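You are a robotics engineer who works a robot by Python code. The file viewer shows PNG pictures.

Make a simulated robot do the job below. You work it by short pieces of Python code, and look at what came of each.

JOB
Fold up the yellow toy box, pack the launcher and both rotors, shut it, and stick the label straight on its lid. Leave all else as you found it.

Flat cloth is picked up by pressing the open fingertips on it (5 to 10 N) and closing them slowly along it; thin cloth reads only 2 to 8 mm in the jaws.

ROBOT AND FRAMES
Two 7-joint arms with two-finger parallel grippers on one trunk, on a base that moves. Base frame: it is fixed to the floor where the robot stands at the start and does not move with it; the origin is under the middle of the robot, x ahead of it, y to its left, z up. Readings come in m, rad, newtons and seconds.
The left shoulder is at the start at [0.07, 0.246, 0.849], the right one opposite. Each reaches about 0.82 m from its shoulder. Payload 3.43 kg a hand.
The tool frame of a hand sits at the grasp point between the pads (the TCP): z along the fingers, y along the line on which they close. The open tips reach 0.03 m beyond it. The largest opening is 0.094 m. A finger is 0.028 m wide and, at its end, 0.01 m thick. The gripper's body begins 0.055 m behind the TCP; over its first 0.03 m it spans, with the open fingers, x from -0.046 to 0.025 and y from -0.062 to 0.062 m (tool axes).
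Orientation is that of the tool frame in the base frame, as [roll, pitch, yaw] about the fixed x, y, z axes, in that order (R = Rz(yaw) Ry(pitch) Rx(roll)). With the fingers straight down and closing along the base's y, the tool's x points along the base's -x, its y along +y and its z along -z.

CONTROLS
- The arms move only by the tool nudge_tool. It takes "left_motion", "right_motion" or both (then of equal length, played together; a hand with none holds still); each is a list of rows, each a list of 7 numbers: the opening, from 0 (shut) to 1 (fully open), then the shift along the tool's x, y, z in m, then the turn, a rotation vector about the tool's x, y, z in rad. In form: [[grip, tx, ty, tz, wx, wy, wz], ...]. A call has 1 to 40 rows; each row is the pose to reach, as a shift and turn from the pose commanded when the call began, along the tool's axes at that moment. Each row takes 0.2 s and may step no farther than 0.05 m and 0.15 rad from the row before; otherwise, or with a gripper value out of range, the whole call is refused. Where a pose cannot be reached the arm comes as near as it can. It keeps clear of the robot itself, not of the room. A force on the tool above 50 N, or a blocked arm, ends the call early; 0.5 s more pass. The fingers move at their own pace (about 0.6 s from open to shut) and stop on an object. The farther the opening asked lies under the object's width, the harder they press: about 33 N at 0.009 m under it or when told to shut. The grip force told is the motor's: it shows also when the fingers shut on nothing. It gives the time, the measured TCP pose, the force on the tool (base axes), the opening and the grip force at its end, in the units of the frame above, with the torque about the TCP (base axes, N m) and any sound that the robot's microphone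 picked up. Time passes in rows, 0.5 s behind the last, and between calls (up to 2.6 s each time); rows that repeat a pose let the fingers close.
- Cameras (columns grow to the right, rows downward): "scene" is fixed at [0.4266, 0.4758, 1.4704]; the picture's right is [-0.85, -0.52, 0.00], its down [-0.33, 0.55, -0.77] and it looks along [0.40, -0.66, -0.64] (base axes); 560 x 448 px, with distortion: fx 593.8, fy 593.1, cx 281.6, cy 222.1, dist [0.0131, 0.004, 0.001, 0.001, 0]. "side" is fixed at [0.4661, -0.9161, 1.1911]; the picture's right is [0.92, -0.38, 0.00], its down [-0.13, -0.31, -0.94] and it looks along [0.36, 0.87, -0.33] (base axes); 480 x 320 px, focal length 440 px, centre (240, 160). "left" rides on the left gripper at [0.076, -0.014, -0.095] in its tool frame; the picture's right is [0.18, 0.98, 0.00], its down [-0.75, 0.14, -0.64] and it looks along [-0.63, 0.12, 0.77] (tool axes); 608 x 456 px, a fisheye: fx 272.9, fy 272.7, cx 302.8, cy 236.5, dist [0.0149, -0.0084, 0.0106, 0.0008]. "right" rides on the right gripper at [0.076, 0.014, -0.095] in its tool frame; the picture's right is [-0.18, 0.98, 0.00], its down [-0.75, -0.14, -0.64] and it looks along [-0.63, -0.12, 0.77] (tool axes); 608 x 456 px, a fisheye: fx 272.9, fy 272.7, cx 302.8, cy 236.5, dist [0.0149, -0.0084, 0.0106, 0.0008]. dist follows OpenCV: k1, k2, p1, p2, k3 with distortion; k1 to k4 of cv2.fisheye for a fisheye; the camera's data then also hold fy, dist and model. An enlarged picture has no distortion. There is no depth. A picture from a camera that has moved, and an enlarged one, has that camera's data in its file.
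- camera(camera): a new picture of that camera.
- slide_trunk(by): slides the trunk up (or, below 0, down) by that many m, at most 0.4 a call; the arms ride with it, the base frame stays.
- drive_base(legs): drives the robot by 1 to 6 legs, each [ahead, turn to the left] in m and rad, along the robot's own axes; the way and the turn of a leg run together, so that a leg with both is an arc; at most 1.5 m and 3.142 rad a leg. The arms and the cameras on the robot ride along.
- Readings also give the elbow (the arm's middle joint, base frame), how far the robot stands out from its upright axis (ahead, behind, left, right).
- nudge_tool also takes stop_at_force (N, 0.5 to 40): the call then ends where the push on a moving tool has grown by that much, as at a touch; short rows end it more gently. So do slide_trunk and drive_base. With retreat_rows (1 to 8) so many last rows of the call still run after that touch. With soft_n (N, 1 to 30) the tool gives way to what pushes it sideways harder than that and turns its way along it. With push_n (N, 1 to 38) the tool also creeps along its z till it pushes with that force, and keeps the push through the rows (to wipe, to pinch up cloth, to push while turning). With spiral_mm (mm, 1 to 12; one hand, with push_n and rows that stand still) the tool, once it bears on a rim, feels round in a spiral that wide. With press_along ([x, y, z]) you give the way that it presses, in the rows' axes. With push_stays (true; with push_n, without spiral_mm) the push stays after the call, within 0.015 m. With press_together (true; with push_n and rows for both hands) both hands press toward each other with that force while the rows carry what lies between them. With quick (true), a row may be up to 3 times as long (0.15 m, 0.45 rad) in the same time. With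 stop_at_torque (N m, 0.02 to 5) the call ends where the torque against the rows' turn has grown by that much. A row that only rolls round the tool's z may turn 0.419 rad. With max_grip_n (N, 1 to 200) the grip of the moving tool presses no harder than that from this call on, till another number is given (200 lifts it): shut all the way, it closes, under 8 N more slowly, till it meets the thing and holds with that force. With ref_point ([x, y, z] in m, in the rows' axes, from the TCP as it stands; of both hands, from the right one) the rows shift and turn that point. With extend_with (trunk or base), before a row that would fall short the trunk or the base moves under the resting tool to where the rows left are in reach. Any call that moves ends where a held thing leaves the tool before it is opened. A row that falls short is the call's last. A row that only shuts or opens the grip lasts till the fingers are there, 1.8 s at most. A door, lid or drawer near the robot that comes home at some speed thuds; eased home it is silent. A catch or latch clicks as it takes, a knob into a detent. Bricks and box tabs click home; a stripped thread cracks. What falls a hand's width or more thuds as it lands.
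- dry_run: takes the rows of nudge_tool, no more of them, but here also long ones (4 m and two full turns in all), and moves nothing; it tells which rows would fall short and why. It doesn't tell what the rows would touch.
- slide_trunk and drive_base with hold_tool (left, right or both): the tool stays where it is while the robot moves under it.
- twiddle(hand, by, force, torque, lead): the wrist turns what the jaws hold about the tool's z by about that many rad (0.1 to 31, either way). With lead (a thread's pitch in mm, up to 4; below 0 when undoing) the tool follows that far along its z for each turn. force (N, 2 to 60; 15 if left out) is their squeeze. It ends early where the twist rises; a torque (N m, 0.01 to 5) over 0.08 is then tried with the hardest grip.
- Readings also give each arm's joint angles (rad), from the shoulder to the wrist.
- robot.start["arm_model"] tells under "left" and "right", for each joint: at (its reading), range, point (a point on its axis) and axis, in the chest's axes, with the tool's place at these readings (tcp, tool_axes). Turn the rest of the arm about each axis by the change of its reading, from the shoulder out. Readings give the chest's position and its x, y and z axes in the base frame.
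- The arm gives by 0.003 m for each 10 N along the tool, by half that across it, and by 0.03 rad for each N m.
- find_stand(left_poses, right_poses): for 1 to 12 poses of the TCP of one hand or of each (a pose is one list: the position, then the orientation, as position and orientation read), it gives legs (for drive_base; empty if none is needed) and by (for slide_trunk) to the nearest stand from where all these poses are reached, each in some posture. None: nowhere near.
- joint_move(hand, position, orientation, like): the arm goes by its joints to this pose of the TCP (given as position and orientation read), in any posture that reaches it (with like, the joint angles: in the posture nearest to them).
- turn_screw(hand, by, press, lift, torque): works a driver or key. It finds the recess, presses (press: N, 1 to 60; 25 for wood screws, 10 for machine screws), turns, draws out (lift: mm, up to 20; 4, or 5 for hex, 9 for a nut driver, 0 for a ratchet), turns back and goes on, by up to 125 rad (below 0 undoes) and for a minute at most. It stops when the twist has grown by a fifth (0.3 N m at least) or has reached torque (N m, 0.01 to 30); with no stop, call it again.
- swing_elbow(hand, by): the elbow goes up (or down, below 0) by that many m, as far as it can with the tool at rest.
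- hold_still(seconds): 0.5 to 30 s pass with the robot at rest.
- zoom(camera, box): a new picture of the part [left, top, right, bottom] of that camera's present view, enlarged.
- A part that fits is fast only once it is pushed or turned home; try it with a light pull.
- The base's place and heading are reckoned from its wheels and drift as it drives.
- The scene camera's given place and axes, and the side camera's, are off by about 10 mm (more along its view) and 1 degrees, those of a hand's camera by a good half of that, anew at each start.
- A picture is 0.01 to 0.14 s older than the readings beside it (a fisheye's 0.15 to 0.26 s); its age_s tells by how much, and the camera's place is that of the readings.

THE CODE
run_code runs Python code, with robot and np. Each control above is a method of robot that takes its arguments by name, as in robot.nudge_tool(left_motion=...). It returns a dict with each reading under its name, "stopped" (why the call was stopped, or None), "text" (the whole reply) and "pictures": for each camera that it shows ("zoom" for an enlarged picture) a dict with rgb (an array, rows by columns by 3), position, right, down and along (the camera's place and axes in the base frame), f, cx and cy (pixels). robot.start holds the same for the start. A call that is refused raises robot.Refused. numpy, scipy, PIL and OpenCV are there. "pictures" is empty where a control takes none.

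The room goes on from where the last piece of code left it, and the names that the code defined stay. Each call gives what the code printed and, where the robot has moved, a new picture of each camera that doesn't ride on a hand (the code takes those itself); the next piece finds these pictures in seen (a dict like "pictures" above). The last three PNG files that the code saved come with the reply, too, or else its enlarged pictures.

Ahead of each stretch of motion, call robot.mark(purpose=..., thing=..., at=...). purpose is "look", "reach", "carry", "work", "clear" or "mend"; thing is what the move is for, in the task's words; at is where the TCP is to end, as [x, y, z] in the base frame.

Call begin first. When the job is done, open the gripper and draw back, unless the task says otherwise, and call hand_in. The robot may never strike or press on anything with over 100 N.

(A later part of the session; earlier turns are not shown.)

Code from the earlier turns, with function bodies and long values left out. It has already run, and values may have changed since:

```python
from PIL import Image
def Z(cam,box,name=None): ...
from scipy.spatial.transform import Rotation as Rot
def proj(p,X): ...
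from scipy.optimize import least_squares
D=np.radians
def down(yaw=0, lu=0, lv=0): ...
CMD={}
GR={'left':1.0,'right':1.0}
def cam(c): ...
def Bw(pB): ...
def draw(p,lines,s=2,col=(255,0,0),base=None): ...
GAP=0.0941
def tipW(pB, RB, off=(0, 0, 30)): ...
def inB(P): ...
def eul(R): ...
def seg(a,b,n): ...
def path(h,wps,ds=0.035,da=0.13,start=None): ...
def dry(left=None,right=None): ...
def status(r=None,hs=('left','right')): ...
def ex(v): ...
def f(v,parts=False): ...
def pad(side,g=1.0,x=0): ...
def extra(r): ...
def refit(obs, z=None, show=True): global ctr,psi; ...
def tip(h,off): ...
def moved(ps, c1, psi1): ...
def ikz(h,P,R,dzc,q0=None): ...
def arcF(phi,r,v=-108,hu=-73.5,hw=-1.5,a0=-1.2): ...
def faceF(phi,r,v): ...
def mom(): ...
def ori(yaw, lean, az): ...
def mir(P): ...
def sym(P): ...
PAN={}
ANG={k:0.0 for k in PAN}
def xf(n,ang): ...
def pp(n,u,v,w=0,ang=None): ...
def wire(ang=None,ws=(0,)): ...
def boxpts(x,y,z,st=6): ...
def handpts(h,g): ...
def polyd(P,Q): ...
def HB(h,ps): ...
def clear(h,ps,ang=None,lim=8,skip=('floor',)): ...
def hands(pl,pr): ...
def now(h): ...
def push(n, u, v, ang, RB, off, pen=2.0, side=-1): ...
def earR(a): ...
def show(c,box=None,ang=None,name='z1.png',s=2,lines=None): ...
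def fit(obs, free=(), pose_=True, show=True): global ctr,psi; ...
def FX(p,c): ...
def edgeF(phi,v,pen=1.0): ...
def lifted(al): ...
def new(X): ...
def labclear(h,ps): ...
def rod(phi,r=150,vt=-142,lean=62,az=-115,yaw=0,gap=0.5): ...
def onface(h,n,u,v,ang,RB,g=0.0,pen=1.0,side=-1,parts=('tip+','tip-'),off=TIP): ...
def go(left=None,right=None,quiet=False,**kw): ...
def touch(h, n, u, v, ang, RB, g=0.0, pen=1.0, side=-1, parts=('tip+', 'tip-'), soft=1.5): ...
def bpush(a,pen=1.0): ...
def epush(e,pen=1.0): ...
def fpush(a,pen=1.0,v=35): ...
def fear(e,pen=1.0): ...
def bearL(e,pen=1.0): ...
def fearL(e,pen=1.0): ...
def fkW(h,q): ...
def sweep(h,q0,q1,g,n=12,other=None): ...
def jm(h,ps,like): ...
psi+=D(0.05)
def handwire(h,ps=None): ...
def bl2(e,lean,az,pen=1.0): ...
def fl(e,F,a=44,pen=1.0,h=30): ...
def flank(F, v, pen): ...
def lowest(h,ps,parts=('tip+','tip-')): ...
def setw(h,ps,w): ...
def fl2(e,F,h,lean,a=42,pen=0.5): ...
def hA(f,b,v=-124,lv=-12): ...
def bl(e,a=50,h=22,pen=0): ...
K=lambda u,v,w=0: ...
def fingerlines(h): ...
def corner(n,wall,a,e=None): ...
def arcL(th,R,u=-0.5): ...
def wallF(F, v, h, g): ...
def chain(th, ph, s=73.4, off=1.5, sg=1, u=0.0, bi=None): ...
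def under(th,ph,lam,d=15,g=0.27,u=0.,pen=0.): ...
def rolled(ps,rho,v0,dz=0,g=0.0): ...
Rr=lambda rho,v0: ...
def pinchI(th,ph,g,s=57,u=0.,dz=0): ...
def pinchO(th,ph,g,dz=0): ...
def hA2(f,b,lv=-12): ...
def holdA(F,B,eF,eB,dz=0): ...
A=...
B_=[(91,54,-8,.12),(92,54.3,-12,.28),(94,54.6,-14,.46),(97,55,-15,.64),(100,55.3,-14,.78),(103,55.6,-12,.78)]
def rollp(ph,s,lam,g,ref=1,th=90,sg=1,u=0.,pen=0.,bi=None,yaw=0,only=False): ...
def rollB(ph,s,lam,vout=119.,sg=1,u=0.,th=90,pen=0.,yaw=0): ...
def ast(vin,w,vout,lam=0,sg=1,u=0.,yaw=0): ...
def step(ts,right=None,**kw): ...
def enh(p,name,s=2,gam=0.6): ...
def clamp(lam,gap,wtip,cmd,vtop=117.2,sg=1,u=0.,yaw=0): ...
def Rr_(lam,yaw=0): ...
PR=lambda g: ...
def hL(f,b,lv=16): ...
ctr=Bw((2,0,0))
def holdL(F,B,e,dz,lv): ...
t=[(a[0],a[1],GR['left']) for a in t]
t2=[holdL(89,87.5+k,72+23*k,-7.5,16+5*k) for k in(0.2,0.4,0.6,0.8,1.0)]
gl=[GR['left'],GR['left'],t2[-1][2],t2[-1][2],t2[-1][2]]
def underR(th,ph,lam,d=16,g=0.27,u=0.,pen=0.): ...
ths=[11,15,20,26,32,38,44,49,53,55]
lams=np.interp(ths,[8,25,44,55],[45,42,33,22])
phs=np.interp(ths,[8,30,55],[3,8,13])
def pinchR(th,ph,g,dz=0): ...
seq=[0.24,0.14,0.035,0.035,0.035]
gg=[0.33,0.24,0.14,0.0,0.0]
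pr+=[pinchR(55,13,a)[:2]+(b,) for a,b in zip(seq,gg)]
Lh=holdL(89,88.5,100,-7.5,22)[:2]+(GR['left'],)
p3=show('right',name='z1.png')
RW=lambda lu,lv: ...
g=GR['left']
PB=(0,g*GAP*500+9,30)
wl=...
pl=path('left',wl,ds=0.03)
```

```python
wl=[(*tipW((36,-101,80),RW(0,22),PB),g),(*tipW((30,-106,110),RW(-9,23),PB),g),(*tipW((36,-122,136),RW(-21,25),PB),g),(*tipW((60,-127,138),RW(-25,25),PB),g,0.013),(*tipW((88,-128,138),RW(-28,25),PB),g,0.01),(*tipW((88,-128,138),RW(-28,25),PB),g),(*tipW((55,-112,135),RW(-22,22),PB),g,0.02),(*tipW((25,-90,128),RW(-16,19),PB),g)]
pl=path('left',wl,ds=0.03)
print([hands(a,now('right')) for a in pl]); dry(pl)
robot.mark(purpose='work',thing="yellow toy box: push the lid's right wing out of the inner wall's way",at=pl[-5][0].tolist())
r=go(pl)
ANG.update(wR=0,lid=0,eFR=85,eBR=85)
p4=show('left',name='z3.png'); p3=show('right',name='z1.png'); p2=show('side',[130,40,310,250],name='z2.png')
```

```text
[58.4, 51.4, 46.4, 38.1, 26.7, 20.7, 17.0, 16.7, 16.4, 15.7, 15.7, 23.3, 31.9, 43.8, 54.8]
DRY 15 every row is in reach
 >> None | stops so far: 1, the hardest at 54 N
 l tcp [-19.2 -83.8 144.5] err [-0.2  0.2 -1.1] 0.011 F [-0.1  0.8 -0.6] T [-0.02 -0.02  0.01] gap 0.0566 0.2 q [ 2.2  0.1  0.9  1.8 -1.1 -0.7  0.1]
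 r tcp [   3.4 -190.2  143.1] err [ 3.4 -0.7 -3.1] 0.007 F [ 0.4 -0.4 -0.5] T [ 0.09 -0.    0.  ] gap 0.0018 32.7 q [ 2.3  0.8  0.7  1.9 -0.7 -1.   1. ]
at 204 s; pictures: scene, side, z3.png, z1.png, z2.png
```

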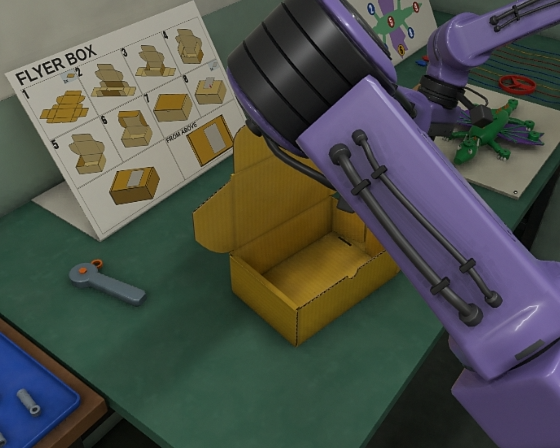

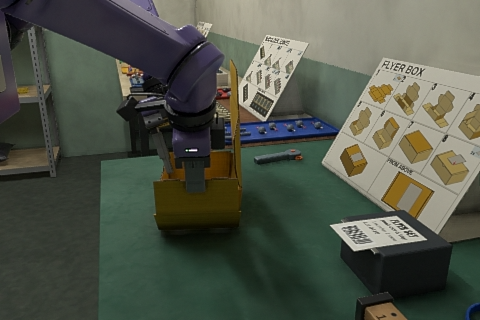

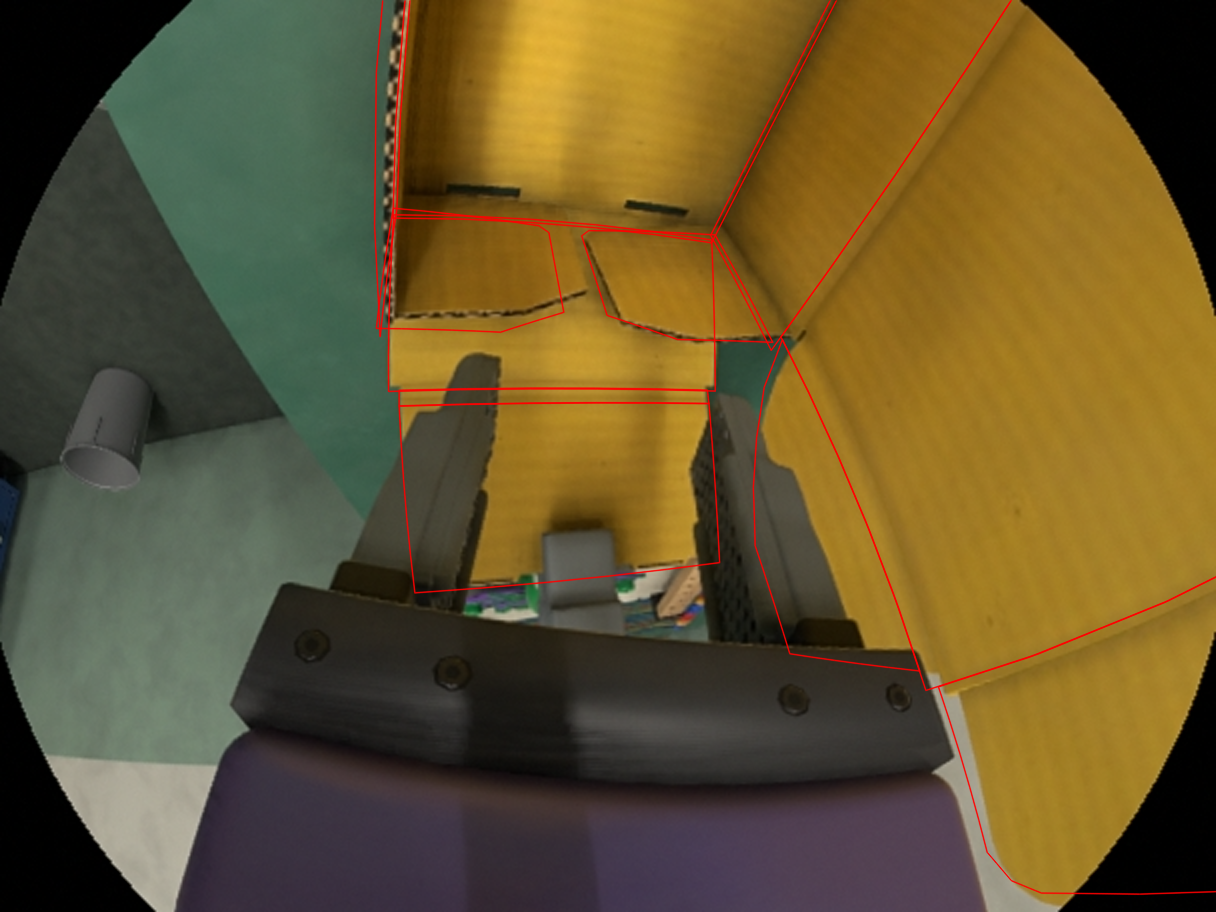

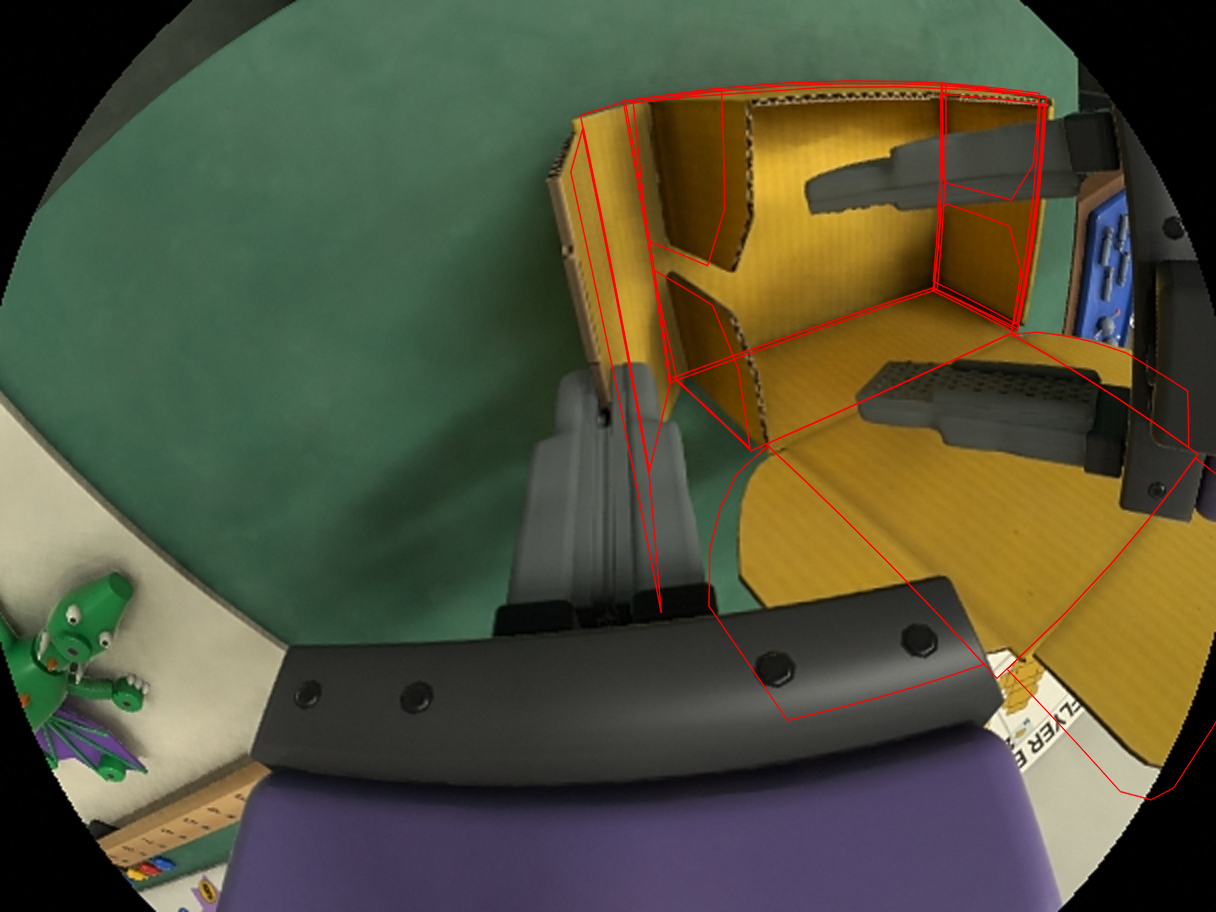

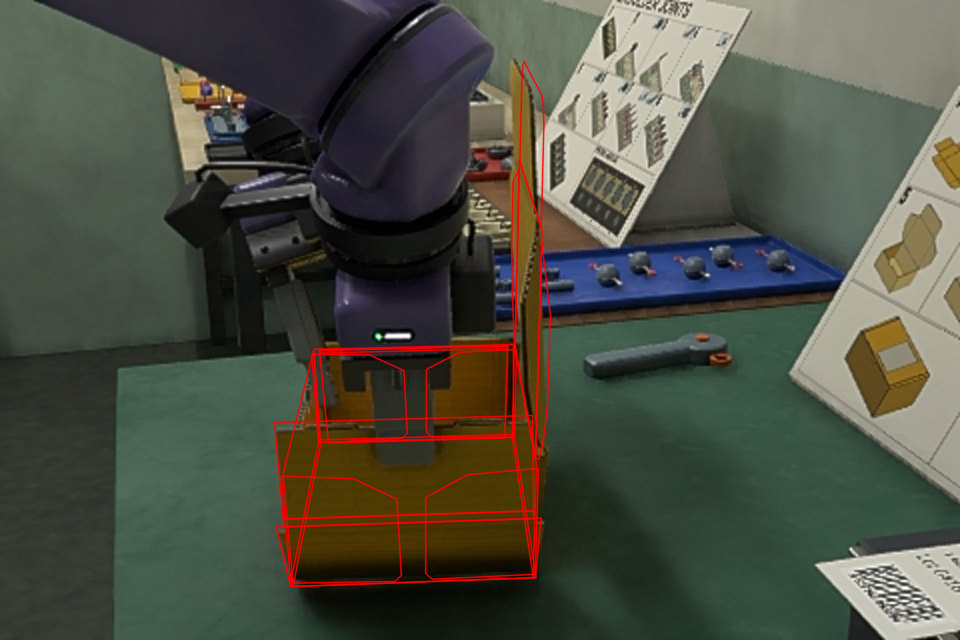

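```python
def fit6(obs,free=(),show=True):
    # full pose: returns the shift (mm, box frame), the rotation (deg) and the angles; changes only ANG
    def g(x):
        Rm=Rot.from_rotvec(x[3:6]).as_matrix(); a=dict(zip(free,np.degrees(x[6:])))
        r=[(proj(p,Bw(Rm@pp(n,*b,ang=a)+x[:3]*1000))[0]-np.array(uv)/2)*np.linalg.norm(ctr-p['position'])/p['f']*1000 for p,n,b,uv in obs]
        lo=min((Rm@np.array([a_,b_,-3])+x[:3]*1000)[2] for a_ in(-74,74) for b_ in(-113,113))
        return np.r_[np.concatenate(r),(lo+3)*3]
    s=least_squares(g,np.r_[np.zeros(6),[D(ANG[k]) for k in free]],x_scale=0.01,loss='soft_l1',f_scale=2)
    for k,a in zip(free,np.degrees(s.x[6:])): ANG[k]=round(float(a),1)
    if show: print('shift',(s.x[:3]*1000).round(1),'rot',np.degrees(s.x[3:6]).round(2),{k:ANG[k] for k in free},'res',s.fun.round(0))
    Rm=Rot.from_rotvec(s.x[3:6]).as_matrix()
    return s.x[:3]*1000,Rm
def wire6(T): return [Bw(inB(L)@T[1].T+T[0]) for L in wire()]
p1=FX(Z('scene',[180,110,420,360]),'scene'); Image.fromarray(draw(p1,[])).save('z2.png')
pS0=FX(cam('scene'),'scene')
obs=[(p4,'floor',K(-52,-104.3),(447,188)),(p4,'floor',K(-23.5,-104.3),(520,192)),(p4,'floor',K(23.5,-104.3),(626,205)),(p4,'floor',K(52,-104.3),(687,212)),(p4,'F',K(-146.8,-108.7,-1.5),(393,314)),(p4,'B',K(147.6,-108.7,-1.5),(803,334)),(p4,'eFR',K(-129,-175,-1.5),(586,292)),(p4,'eBR',K(129,-175,-1.5),(620,320)),(p4,'oR',K(-73,-186),(389,388)),(p4,'oR',K(73,-186),(715,388)),(p4,'lid',K(286.4,-100.5),(938,692)),
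(p3,'oR',K(-73,-186,-1.5),(577,120)),(p3,'iR',K(-66,-265.9,-1.5),(551,178)),(p3,'F',K(-146.8,-108.7,-1.5),(750,102)),(p3,'F',K(-146.8,108.7,-1.5),(1045,100)),(p3,'B',K(147.6,-108.7,-1.5),(768,446)),(p3,'wR',K(208.4,-165.7,-1.5),(741,578)),(p3,'tuck',K(286.4,-95),(1033,655)),(p3,'eFR',K(-129,-175,-1.5),(734,270)),
(pS0,'floor',K(-74.5,113,-3),(592,692)),(pS0,'F',K(-146.8,110,-1.5),(595,617)),(pS0,'B',K(147.6,110,-1.5),(463,507))]
T=fit6(obs,['oR','bR','F','B','eFR','eBR','lid','wR'])
Image.fromarray(draw(p4,wire6(T))).save('z3.png'); Image.fromarray(draw(p3,wire6(T))).save('z1.png'); Image.fromarray(draw(p1,wire6(T))).save('z2.png')
print([pp('wR',u,v).round(0) for u,v in PAN['wR'][3]])
```

```text
shift [2.5 7.7 1.4] rot [-0.58  0.03 -0.49] {'oR': 47.3, 'bR': 18.3, 'F': 91.7, 'B': 87.7, 'eFR': 89.2, 'eBR': 80.4, 'lid': 3.3, 'wR': 11.6} res [ 1.  1.  0.  1.  1.  0.  0.  1. -1.  3. -5.  3. -1. -1. -1. -0.  1. -2.  0. -1.  2.  1. -0. -0.  0.  0.  0.  0.  4.  4.  0.  5. -2. -0. -1. -1. -1. -1.  0.
  8. -0.  7. -2.  3.  1.]
[array([  75., -100.,   74.]), array([  70., -121.,   82.]), array([  67., -138.,   95.]), array([  64., -152.,  112.]), array([  61., -164.,  133.]), array([  60., -164.,  182.]), array([  73., -100.,  205.])]
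at 204 s; pictures: z3.png, z1.png, z2.png
```

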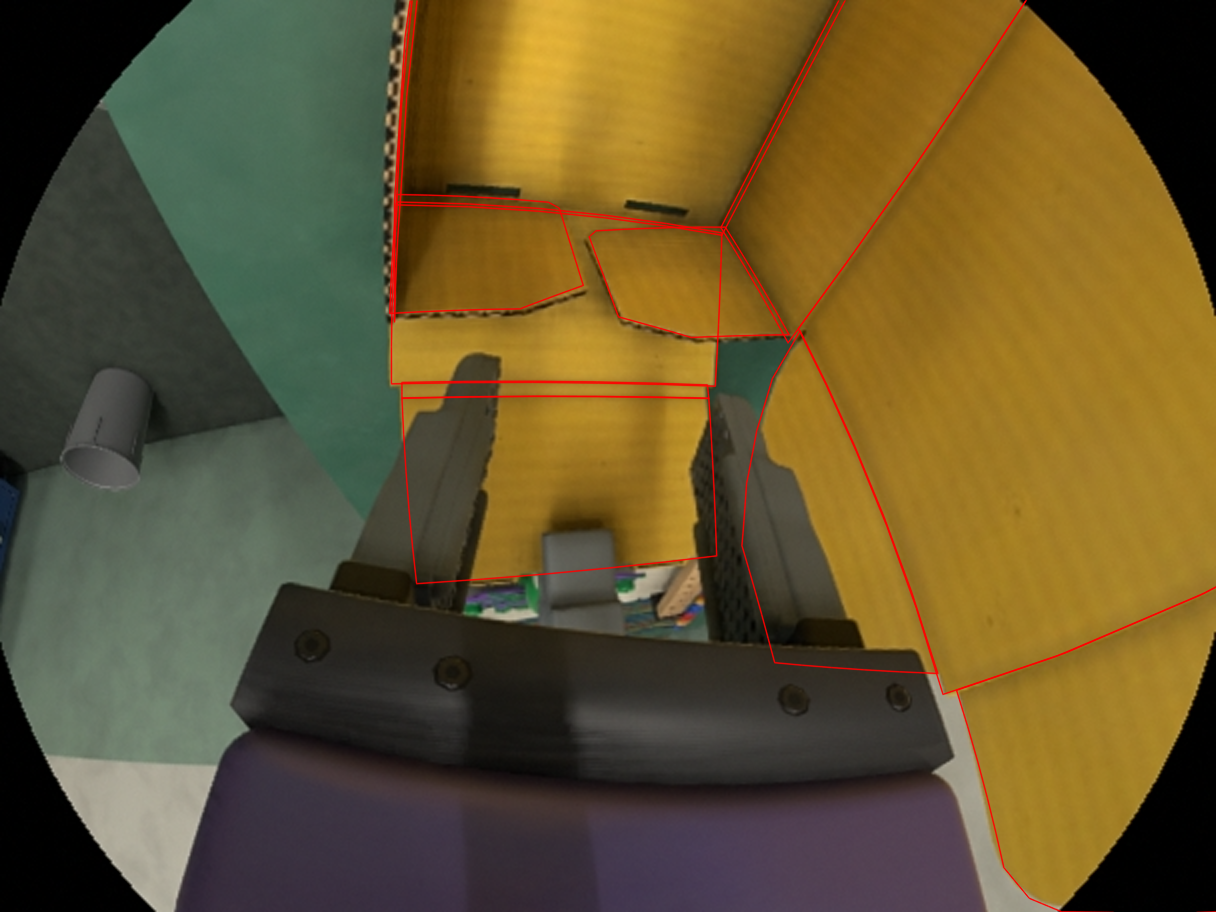

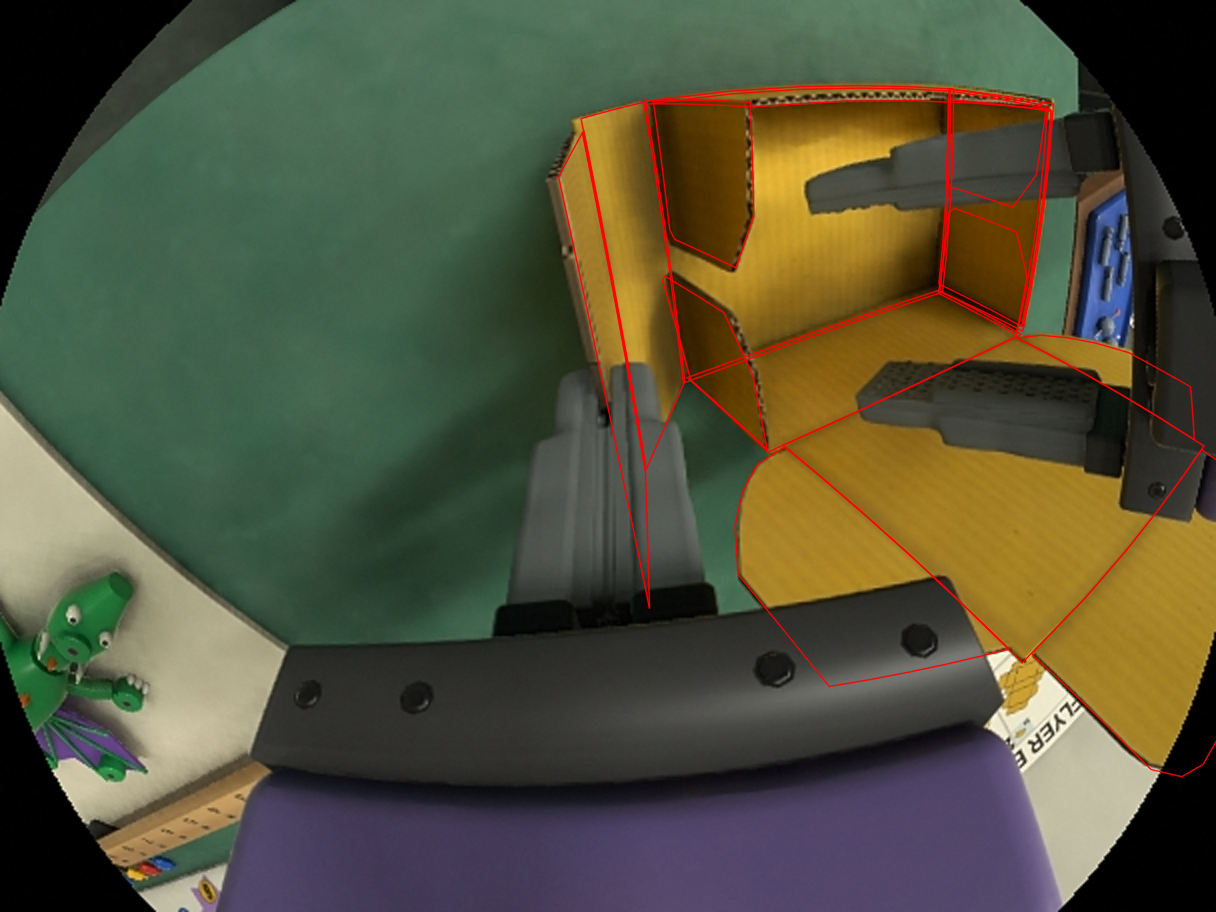

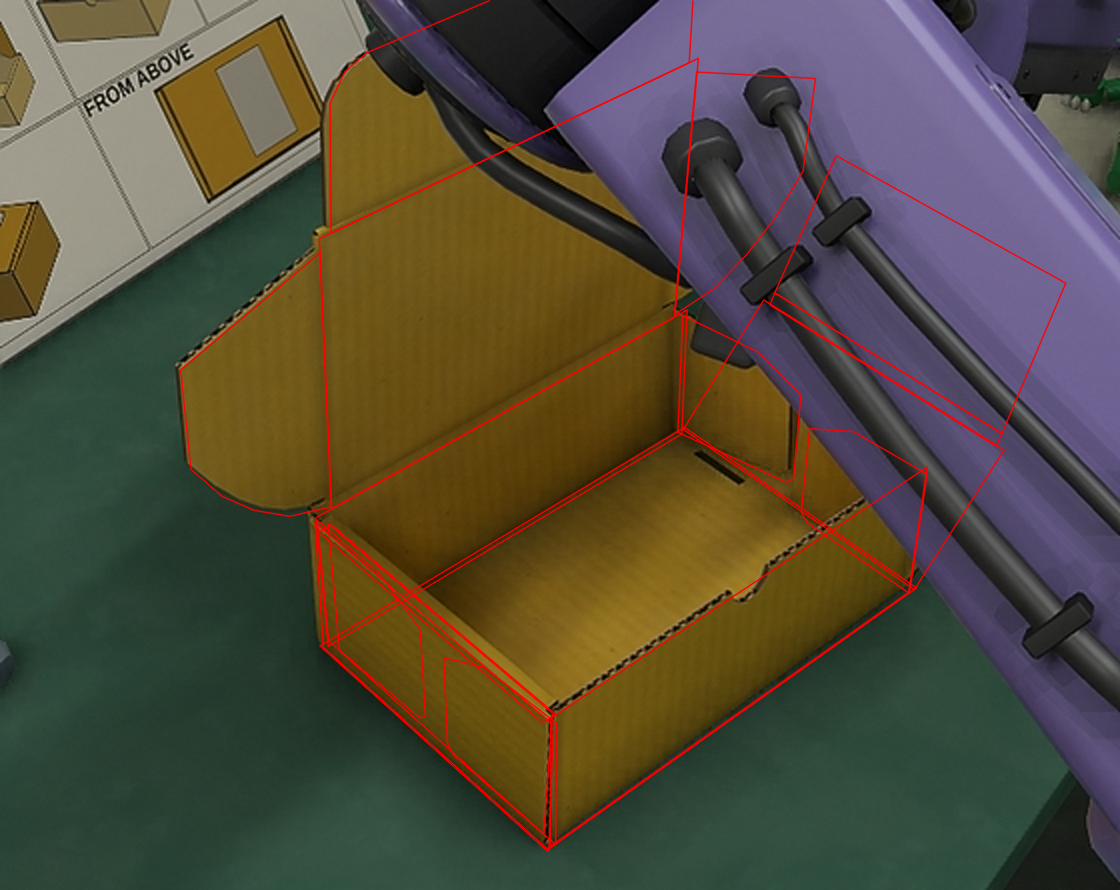

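```python
ctr=Bw((2.5,7.7,0)); psi+=D(-0.49); ANG.update(F=90.5)
def pinL(lu,w,u=36,v=109.,lv=0): 
    ps=(*tipW((u,v,w),RW(lu,lv)),0.0); return setw('left',ps,w)
wl=[(*tipW((-5,0,115),RW(-12,10)),0.35),(*tipW((22,90,100),RW(-9,2)),0.05),pinL(-8,86,34),pinL(-8,78)+(0.005,),pinL(-8,72)+(0.003,),pinL(-8,68)+(0.002,)]
pl=path('left',wl,ds=0.032)
for a in pl: print(inB(a[0]).round(0),clear('left',a,lim=3))
dry(pl)
robot.mark(purpose='work',thing="yellow toy box: press the left wall's top down and pin the box",at=pl[-1][0].tolist())
r=go(pl)
print(lowest('left',now('left')))
p3=show('right',name='z1.png'); p1=show('scene',[200,210,380,354],name='z2.png')
```

```text
[-18. -68. 145.] {}
[-16. -43. 145.] {}
[-14. -19. 144.] {}
[-11.   5. 144.] {}
[ -2.  34. 139.] {}
[  8.  62. 134.] {}
[ 17.  91. 130.] {}
[ 30. 109. 117.] {'body:lid': 0.0, 'body:tuck': 0.0, 'body:wL': 0.0}
[ 31. 109. 113.] {'body:lid': 0.0, 'body:tuck': 0.0, 'body:wL': 0.0}
[ 32. 109. 109.] {'body:lid': 0.0, 'body:tuck': 0.0, 'body:wL': 0.3}
[ 32. 109. 106.] {'body:lid': 0.0, 'body:tuck': 0.0, 'body:wL': 0.0, 'tip-:oL': 2.5, 'tip+:bL': 2.2, 'tip-:bL': 0.8, 'tip-:iL': 2.3}
[ 32. 109. 103.] {'body:lid': 0.0, 'body:tuck': 0.0, 'body:wL': 0.0, 'tip+:oL': 0.9, 'tip-:oL': 0.0, 'tip+:bL': 0.0, 'tip-:bL': 0.0, 'tip+:iL': 0.7, 'tip-:iL': 0.0}
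[ 32. 109. 101.] {'body:lid': 0.0, 'body:tuck': 0.3, 'tip+:eBL': 2.2, 'tip-:eBL': 2.2, 'body:wL': 0.0, 'tip+:oL': 0.0, 'tip-:oL': 0.0, 'tip+:bL': 0.0, 'tip-:bL': 0.0, 'tip+:iL': 0.0, 'tip-:iL': 0.0}
[ 32. 109.  99.] {'body:lid': 0.0, 'body:tuck': 0.3, 'tip+:eBL': 0.2, 'tip-:eBL': 0.2, 'body:wL': 0.0, 'tip+:oL': 0.0, 'tip-:oL': 0.0, 'tip+:bL': 0.0, 'tip-:bL': 0.0, 'tip+:iL': 0.0, 'tip-:iL': 0.0}
DRY 14 every row is in reach
 >> None | stops so far: 1, the hardest at 54 N
 l tcp [ 31.5 108.1 105.2] err [-0.4 -0.9  6.1] 0.018 F [-0.8  0.2 19.5] T [-0.01  0.01  0.01] gap 0.0 24.0 q [ 2.1  0.4  0.8  1.7 -0.9 -1.  -0.4]
 r tcp [   1.1 -197.6  141.9] err [ 1.9 -0.4 -4.3] 0.008 F [1.7 0.9 0.2] T [ 0.09 -0.15 -0.27] gap 0.0018 33.3 q [ 2.3  0.8  0.7  1.9 -0.7 -1.   1. ]
[ 26.0286 121.6416  73.8301]
at 207 s; pictures: scene, side, z1.png, z2.png
```

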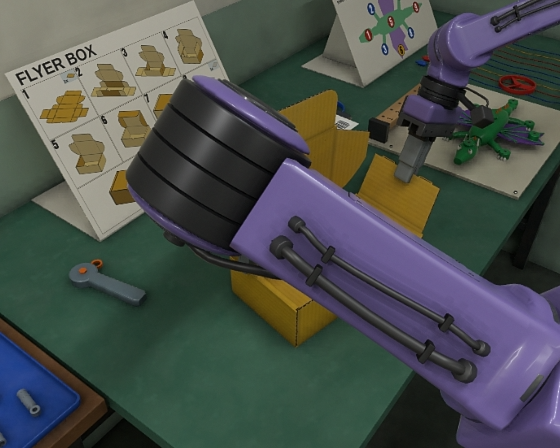

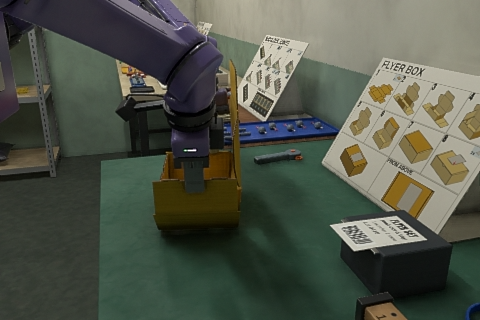

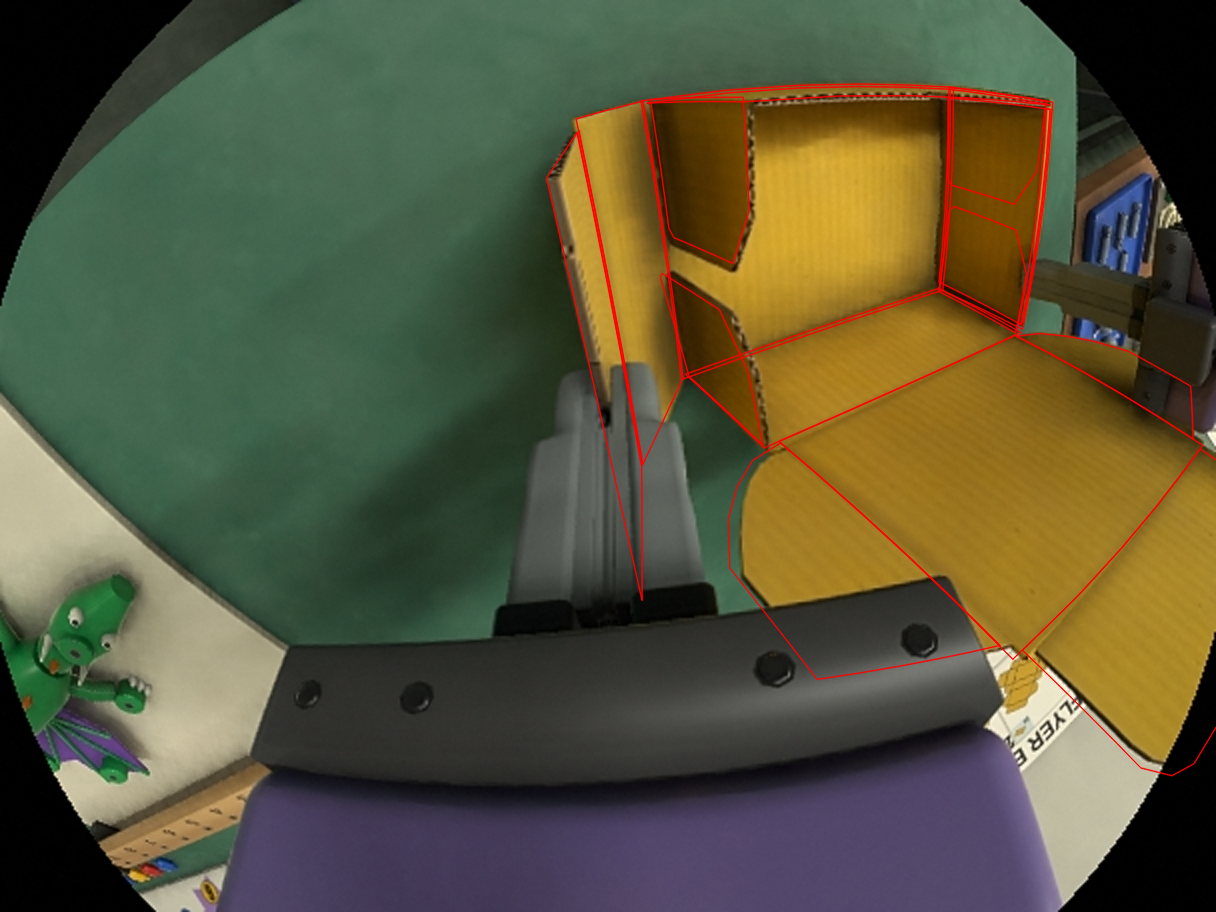

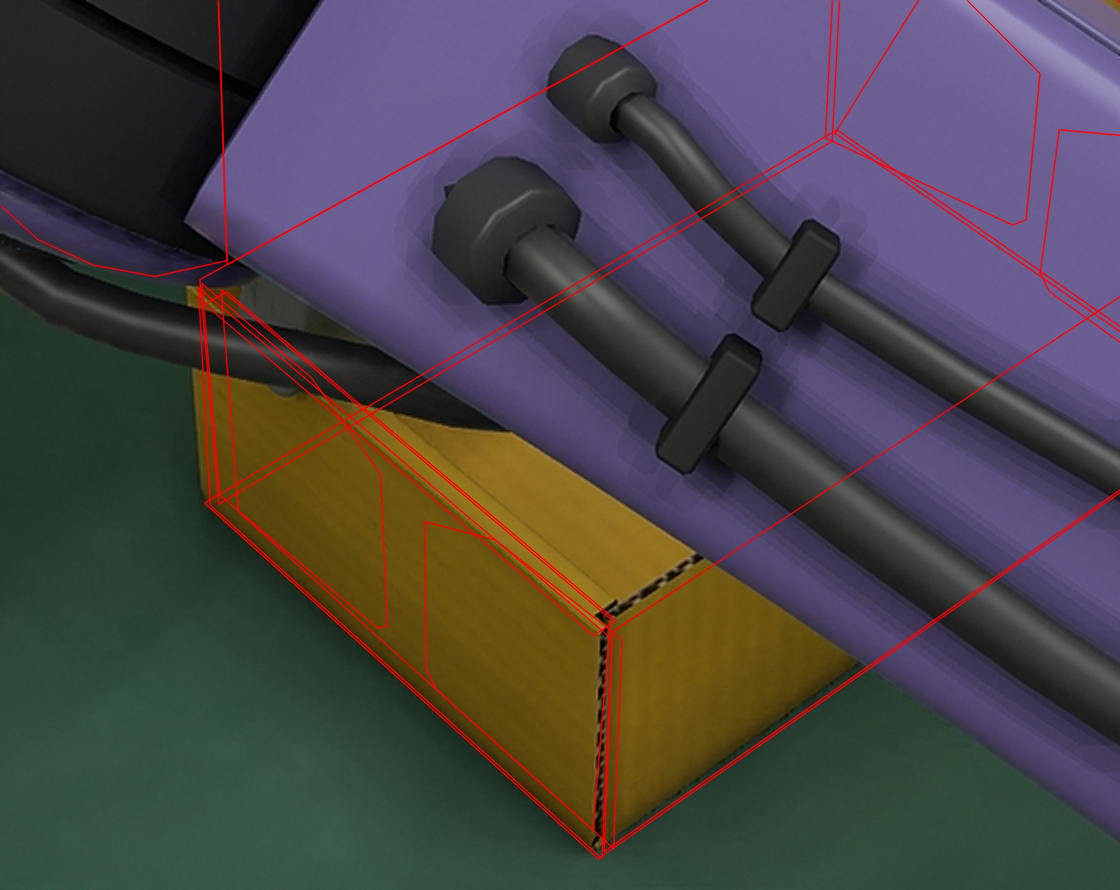

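```python
pl=[pinL(lu,67.5) for lu in(-5,-2,1,3.5,5)]
r=go(pl)
p3=show('right',name='z1.png',ang={'lid':-9}); p2=show('side',[130,40,310,250],name='z2.png',ang={'lid':-9})
```

```text
>> None | stops so far: 1, the hardest at 54 N
 l tcp [ 37.4 108.3 106.3] err [-1.2 -0.7  8. ] 0.021 F [-3.2  0.2 23.2] T [ 0.01 -0.13 -0.07] gap 0.0 24.0 q [ 2.   0.4  0.8  1.5 -0.6 -1.3 -0.5]
 r tcp [   0.5 -198.2  143.7] err [ 1.3 -1.  -2.5] 0.008 F [ 1.3  0.6 -0.5] T [ 0.1  -0.14 -0.28] gap 0.0018 33.1 q [ 2.3  0.8  0.7  1.9 -0.6 -1.   1. ]
at 208 s; pictures: scene, side, z1.png, z2.png
```

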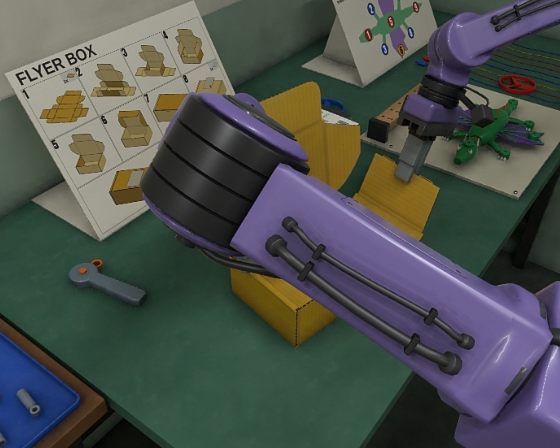

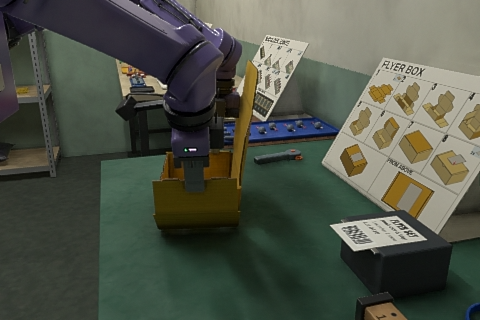

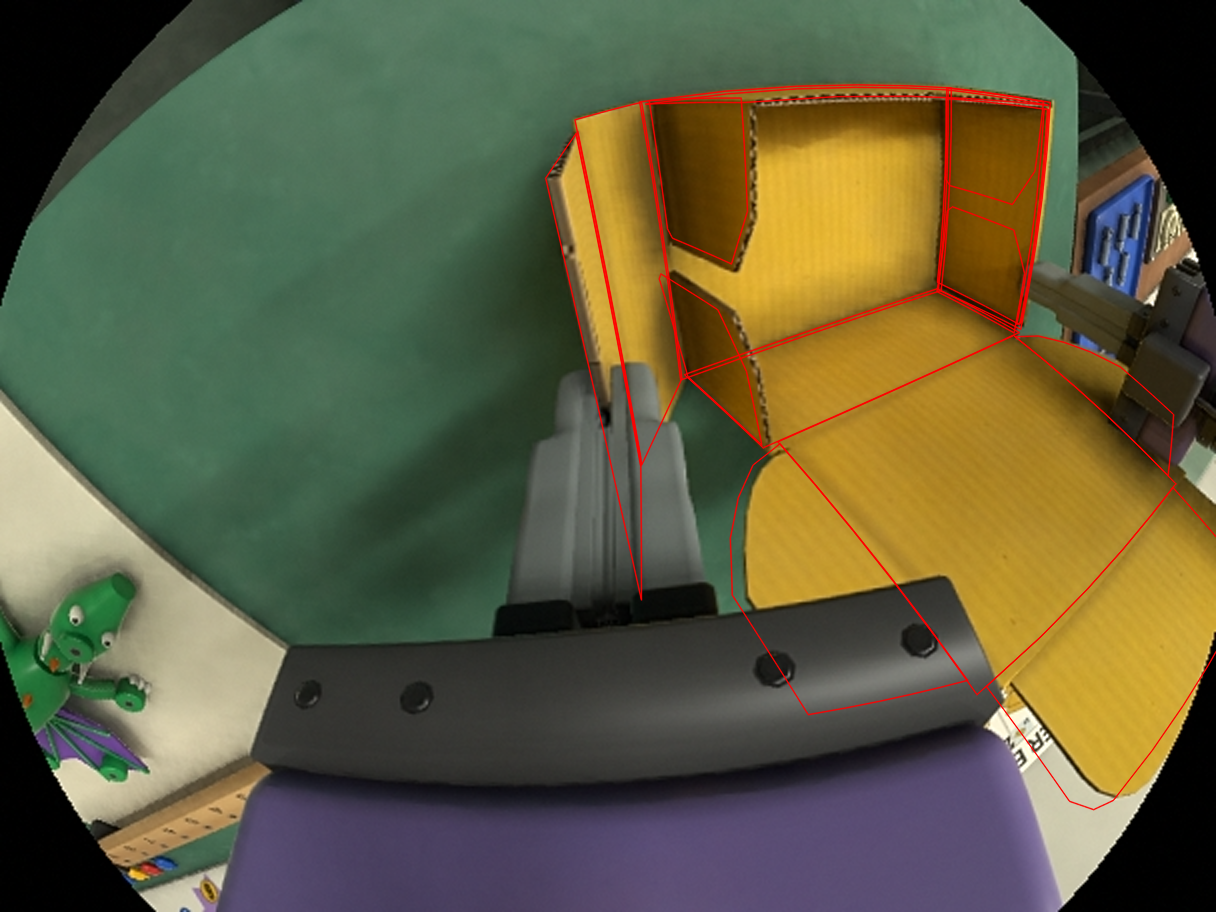

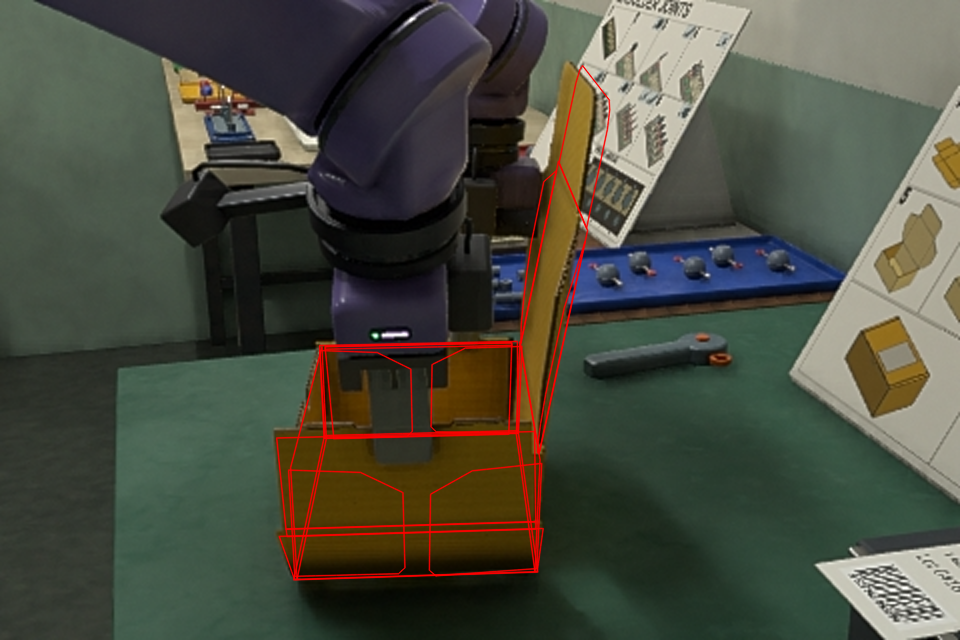

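```python
import inspect, linecache
print(A); print(B_)
print(ANG, ctr, np.degrees(psi))
```

```text
[(17, 57.4, -13, 0.1), (21, 56.5, -10, 0.2), (27, 53, -7, 0.3), (34, 49.5, -4, 0.35), (42, 46.5, -1, 0.35), (51, 46.5, 2, 0.35), (60, 47, 5, 0.35), (69, 47.5, 8, 0.35), (78, 48, 11, 0.35), (86, 48.5, 12, 0.33), (90, 49, 12, 0.22), (91, 49.3, 11, 0.12), (91, 49.6, 5, 0.04), (91, 50, -2, 0.04)]
[(91, 54, -8, 0.12), (92, 54.3, -12, 0.28), (94, 54.6, -14, 0.46), (97, 55, -15, 0.64), (100, 55.3, -14, 0.78), (103, 55.6, -12, 0.78)]
{'floor': 0.0, 'F': 90.5, 'B': 87.7, 'lid': 3.3, 'tuck': 0.0, 'eFL': 90, 'eBL': 90, 'wL': 0.0, 'oL': 90, 'bL': 88, 'iL': 92, 'eFR': 89.2, 'eBR': 80.4, 'wR': 11.6, 'oR': 47.3, 'bR': 18.3, 'iR': 0.0} [ 0.703  -0.1308  0.8028] -18.56531565310679
at 208 s; pictures: none, as the robot has not moved
```

```python
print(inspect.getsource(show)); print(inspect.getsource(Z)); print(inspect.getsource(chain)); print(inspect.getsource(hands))
p3=show('right',name='z1.png',lines=False) ; p4=show('left',name='z3.png',lines=False); p1=show('scene',[180,90,480,330],name='z2.png',lines=False)
status()
```

```text
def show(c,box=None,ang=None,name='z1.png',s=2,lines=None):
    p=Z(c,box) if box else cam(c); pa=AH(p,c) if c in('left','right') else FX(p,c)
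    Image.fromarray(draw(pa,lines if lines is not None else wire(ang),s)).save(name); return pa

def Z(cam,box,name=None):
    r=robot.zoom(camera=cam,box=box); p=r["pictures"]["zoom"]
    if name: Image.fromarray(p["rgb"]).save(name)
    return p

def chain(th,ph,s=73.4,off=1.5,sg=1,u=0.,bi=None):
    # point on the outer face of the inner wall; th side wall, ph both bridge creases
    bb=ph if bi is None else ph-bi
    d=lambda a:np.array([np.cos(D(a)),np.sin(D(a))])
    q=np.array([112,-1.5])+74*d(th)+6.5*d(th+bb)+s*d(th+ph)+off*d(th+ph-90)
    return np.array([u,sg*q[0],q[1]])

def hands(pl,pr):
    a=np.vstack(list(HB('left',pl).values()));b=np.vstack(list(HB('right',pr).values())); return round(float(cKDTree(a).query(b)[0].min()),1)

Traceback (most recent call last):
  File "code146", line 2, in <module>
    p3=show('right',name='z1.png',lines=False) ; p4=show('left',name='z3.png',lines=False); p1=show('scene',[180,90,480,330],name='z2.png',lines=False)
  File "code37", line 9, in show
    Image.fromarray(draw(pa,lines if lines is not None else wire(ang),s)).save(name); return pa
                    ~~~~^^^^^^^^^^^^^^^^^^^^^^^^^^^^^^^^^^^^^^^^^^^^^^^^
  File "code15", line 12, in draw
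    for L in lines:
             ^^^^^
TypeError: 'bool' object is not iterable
at 208 s; pictures: none, as the robot has not moved
```

```python
p3=show('right',name='z1.png',lines=[]) ; p4=show('left',name='z3.png',lines=[]); p1=show('scene',[180,90,480,330],name='z2.png',lines=[])
status()
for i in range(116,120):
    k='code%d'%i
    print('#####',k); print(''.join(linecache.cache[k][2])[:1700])
```

```text
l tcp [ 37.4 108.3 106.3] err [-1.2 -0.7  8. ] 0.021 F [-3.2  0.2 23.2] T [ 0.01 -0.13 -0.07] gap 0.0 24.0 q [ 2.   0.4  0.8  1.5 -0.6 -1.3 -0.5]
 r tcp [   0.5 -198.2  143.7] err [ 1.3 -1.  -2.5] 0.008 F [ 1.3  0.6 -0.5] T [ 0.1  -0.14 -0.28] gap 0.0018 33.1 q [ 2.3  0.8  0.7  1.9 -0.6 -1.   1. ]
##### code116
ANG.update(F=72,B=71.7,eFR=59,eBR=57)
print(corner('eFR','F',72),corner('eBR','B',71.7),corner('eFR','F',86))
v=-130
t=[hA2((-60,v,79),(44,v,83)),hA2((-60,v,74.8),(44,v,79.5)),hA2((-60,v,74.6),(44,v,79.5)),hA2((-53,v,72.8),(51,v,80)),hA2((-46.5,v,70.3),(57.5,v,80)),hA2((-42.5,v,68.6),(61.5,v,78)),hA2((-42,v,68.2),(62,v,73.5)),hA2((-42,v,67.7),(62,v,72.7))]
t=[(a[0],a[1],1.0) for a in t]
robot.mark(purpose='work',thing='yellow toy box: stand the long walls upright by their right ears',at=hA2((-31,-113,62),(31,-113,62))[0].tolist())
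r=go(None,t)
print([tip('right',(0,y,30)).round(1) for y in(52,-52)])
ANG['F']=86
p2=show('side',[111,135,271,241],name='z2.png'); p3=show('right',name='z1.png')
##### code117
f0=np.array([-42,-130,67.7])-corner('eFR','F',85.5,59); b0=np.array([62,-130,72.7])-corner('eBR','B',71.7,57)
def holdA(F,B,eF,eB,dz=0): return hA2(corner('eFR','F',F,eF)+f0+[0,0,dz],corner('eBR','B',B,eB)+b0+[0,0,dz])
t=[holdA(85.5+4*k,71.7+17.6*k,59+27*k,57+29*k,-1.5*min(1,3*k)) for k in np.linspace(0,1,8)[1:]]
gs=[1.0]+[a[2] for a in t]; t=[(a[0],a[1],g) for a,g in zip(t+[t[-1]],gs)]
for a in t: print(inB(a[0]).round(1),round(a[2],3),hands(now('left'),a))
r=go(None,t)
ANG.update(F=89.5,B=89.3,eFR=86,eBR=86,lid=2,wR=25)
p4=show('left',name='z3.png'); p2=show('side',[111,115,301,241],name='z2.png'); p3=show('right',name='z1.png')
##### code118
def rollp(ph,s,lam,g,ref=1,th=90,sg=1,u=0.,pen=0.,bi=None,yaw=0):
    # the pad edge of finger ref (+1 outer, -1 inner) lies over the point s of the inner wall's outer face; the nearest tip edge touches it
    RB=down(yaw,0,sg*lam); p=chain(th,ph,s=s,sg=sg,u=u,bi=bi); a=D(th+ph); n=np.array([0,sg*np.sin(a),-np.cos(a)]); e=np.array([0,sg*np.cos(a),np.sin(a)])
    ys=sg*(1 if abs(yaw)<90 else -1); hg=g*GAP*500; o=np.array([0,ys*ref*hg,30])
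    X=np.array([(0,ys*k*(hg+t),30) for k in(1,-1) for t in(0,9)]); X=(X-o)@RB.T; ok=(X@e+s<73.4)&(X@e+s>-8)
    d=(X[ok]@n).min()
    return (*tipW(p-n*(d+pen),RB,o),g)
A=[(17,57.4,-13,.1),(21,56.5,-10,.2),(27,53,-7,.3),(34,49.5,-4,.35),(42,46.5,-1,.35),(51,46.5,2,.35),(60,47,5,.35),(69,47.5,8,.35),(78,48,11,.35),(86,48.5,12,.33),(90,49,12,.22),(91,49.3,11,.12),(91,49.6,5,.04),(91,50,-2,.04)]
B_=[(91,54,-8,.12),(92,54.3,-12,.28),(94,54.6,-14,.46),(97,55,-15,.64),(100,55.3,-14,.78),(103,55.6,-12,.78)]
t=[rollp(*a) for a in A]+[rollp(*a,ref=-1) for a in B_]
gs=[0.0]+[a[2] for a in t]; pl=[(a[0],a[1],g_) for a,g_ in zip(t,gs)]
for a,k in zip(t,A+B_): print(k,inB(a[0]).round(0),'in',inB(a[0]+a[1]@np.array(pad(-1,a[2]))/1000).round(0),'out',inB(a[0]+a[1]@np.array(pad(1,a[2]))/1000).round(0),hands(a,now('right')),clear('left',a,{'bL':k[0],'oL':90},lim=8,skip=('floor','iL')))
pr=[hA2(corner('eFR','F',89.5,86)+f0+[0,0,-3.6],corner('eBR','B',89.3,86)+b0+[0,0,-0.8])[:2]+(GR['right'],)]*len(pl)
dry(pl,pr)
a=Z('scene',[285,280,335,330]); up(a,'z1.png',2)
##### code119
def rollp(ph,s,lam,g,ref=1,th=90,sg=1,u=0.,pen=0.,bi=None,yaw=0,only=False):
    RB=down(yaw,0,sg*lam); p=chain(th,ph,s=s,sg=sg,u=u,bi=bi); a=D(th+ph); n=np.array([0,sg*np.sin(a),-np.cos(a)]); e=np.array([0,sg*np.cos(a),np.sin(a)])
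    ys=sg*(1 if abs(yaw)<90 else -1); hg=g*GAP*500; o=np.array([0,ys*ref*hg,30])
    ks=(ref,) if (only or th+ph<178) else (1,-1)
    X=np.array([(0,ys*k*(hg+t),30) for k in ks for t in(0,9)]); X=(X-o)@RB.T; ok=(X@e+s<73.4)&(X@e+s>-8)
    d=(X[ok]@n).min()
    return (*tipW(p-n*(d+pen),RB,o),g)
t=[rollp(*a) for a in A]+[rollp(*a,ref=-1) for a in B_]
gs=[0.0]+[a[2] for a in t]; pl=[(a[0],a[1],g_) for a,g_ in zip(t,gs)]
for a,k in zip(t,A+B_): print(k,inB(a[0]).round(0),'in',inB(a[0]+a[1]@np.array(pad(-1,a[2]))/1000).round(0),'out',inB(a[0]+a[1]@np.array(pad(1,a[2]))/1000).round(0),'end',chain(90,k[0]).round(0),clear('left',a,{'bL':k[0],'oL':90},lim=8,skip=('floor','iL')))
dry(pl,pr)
at 208 s; pictures: z1.png, z3.png, z2.png
```

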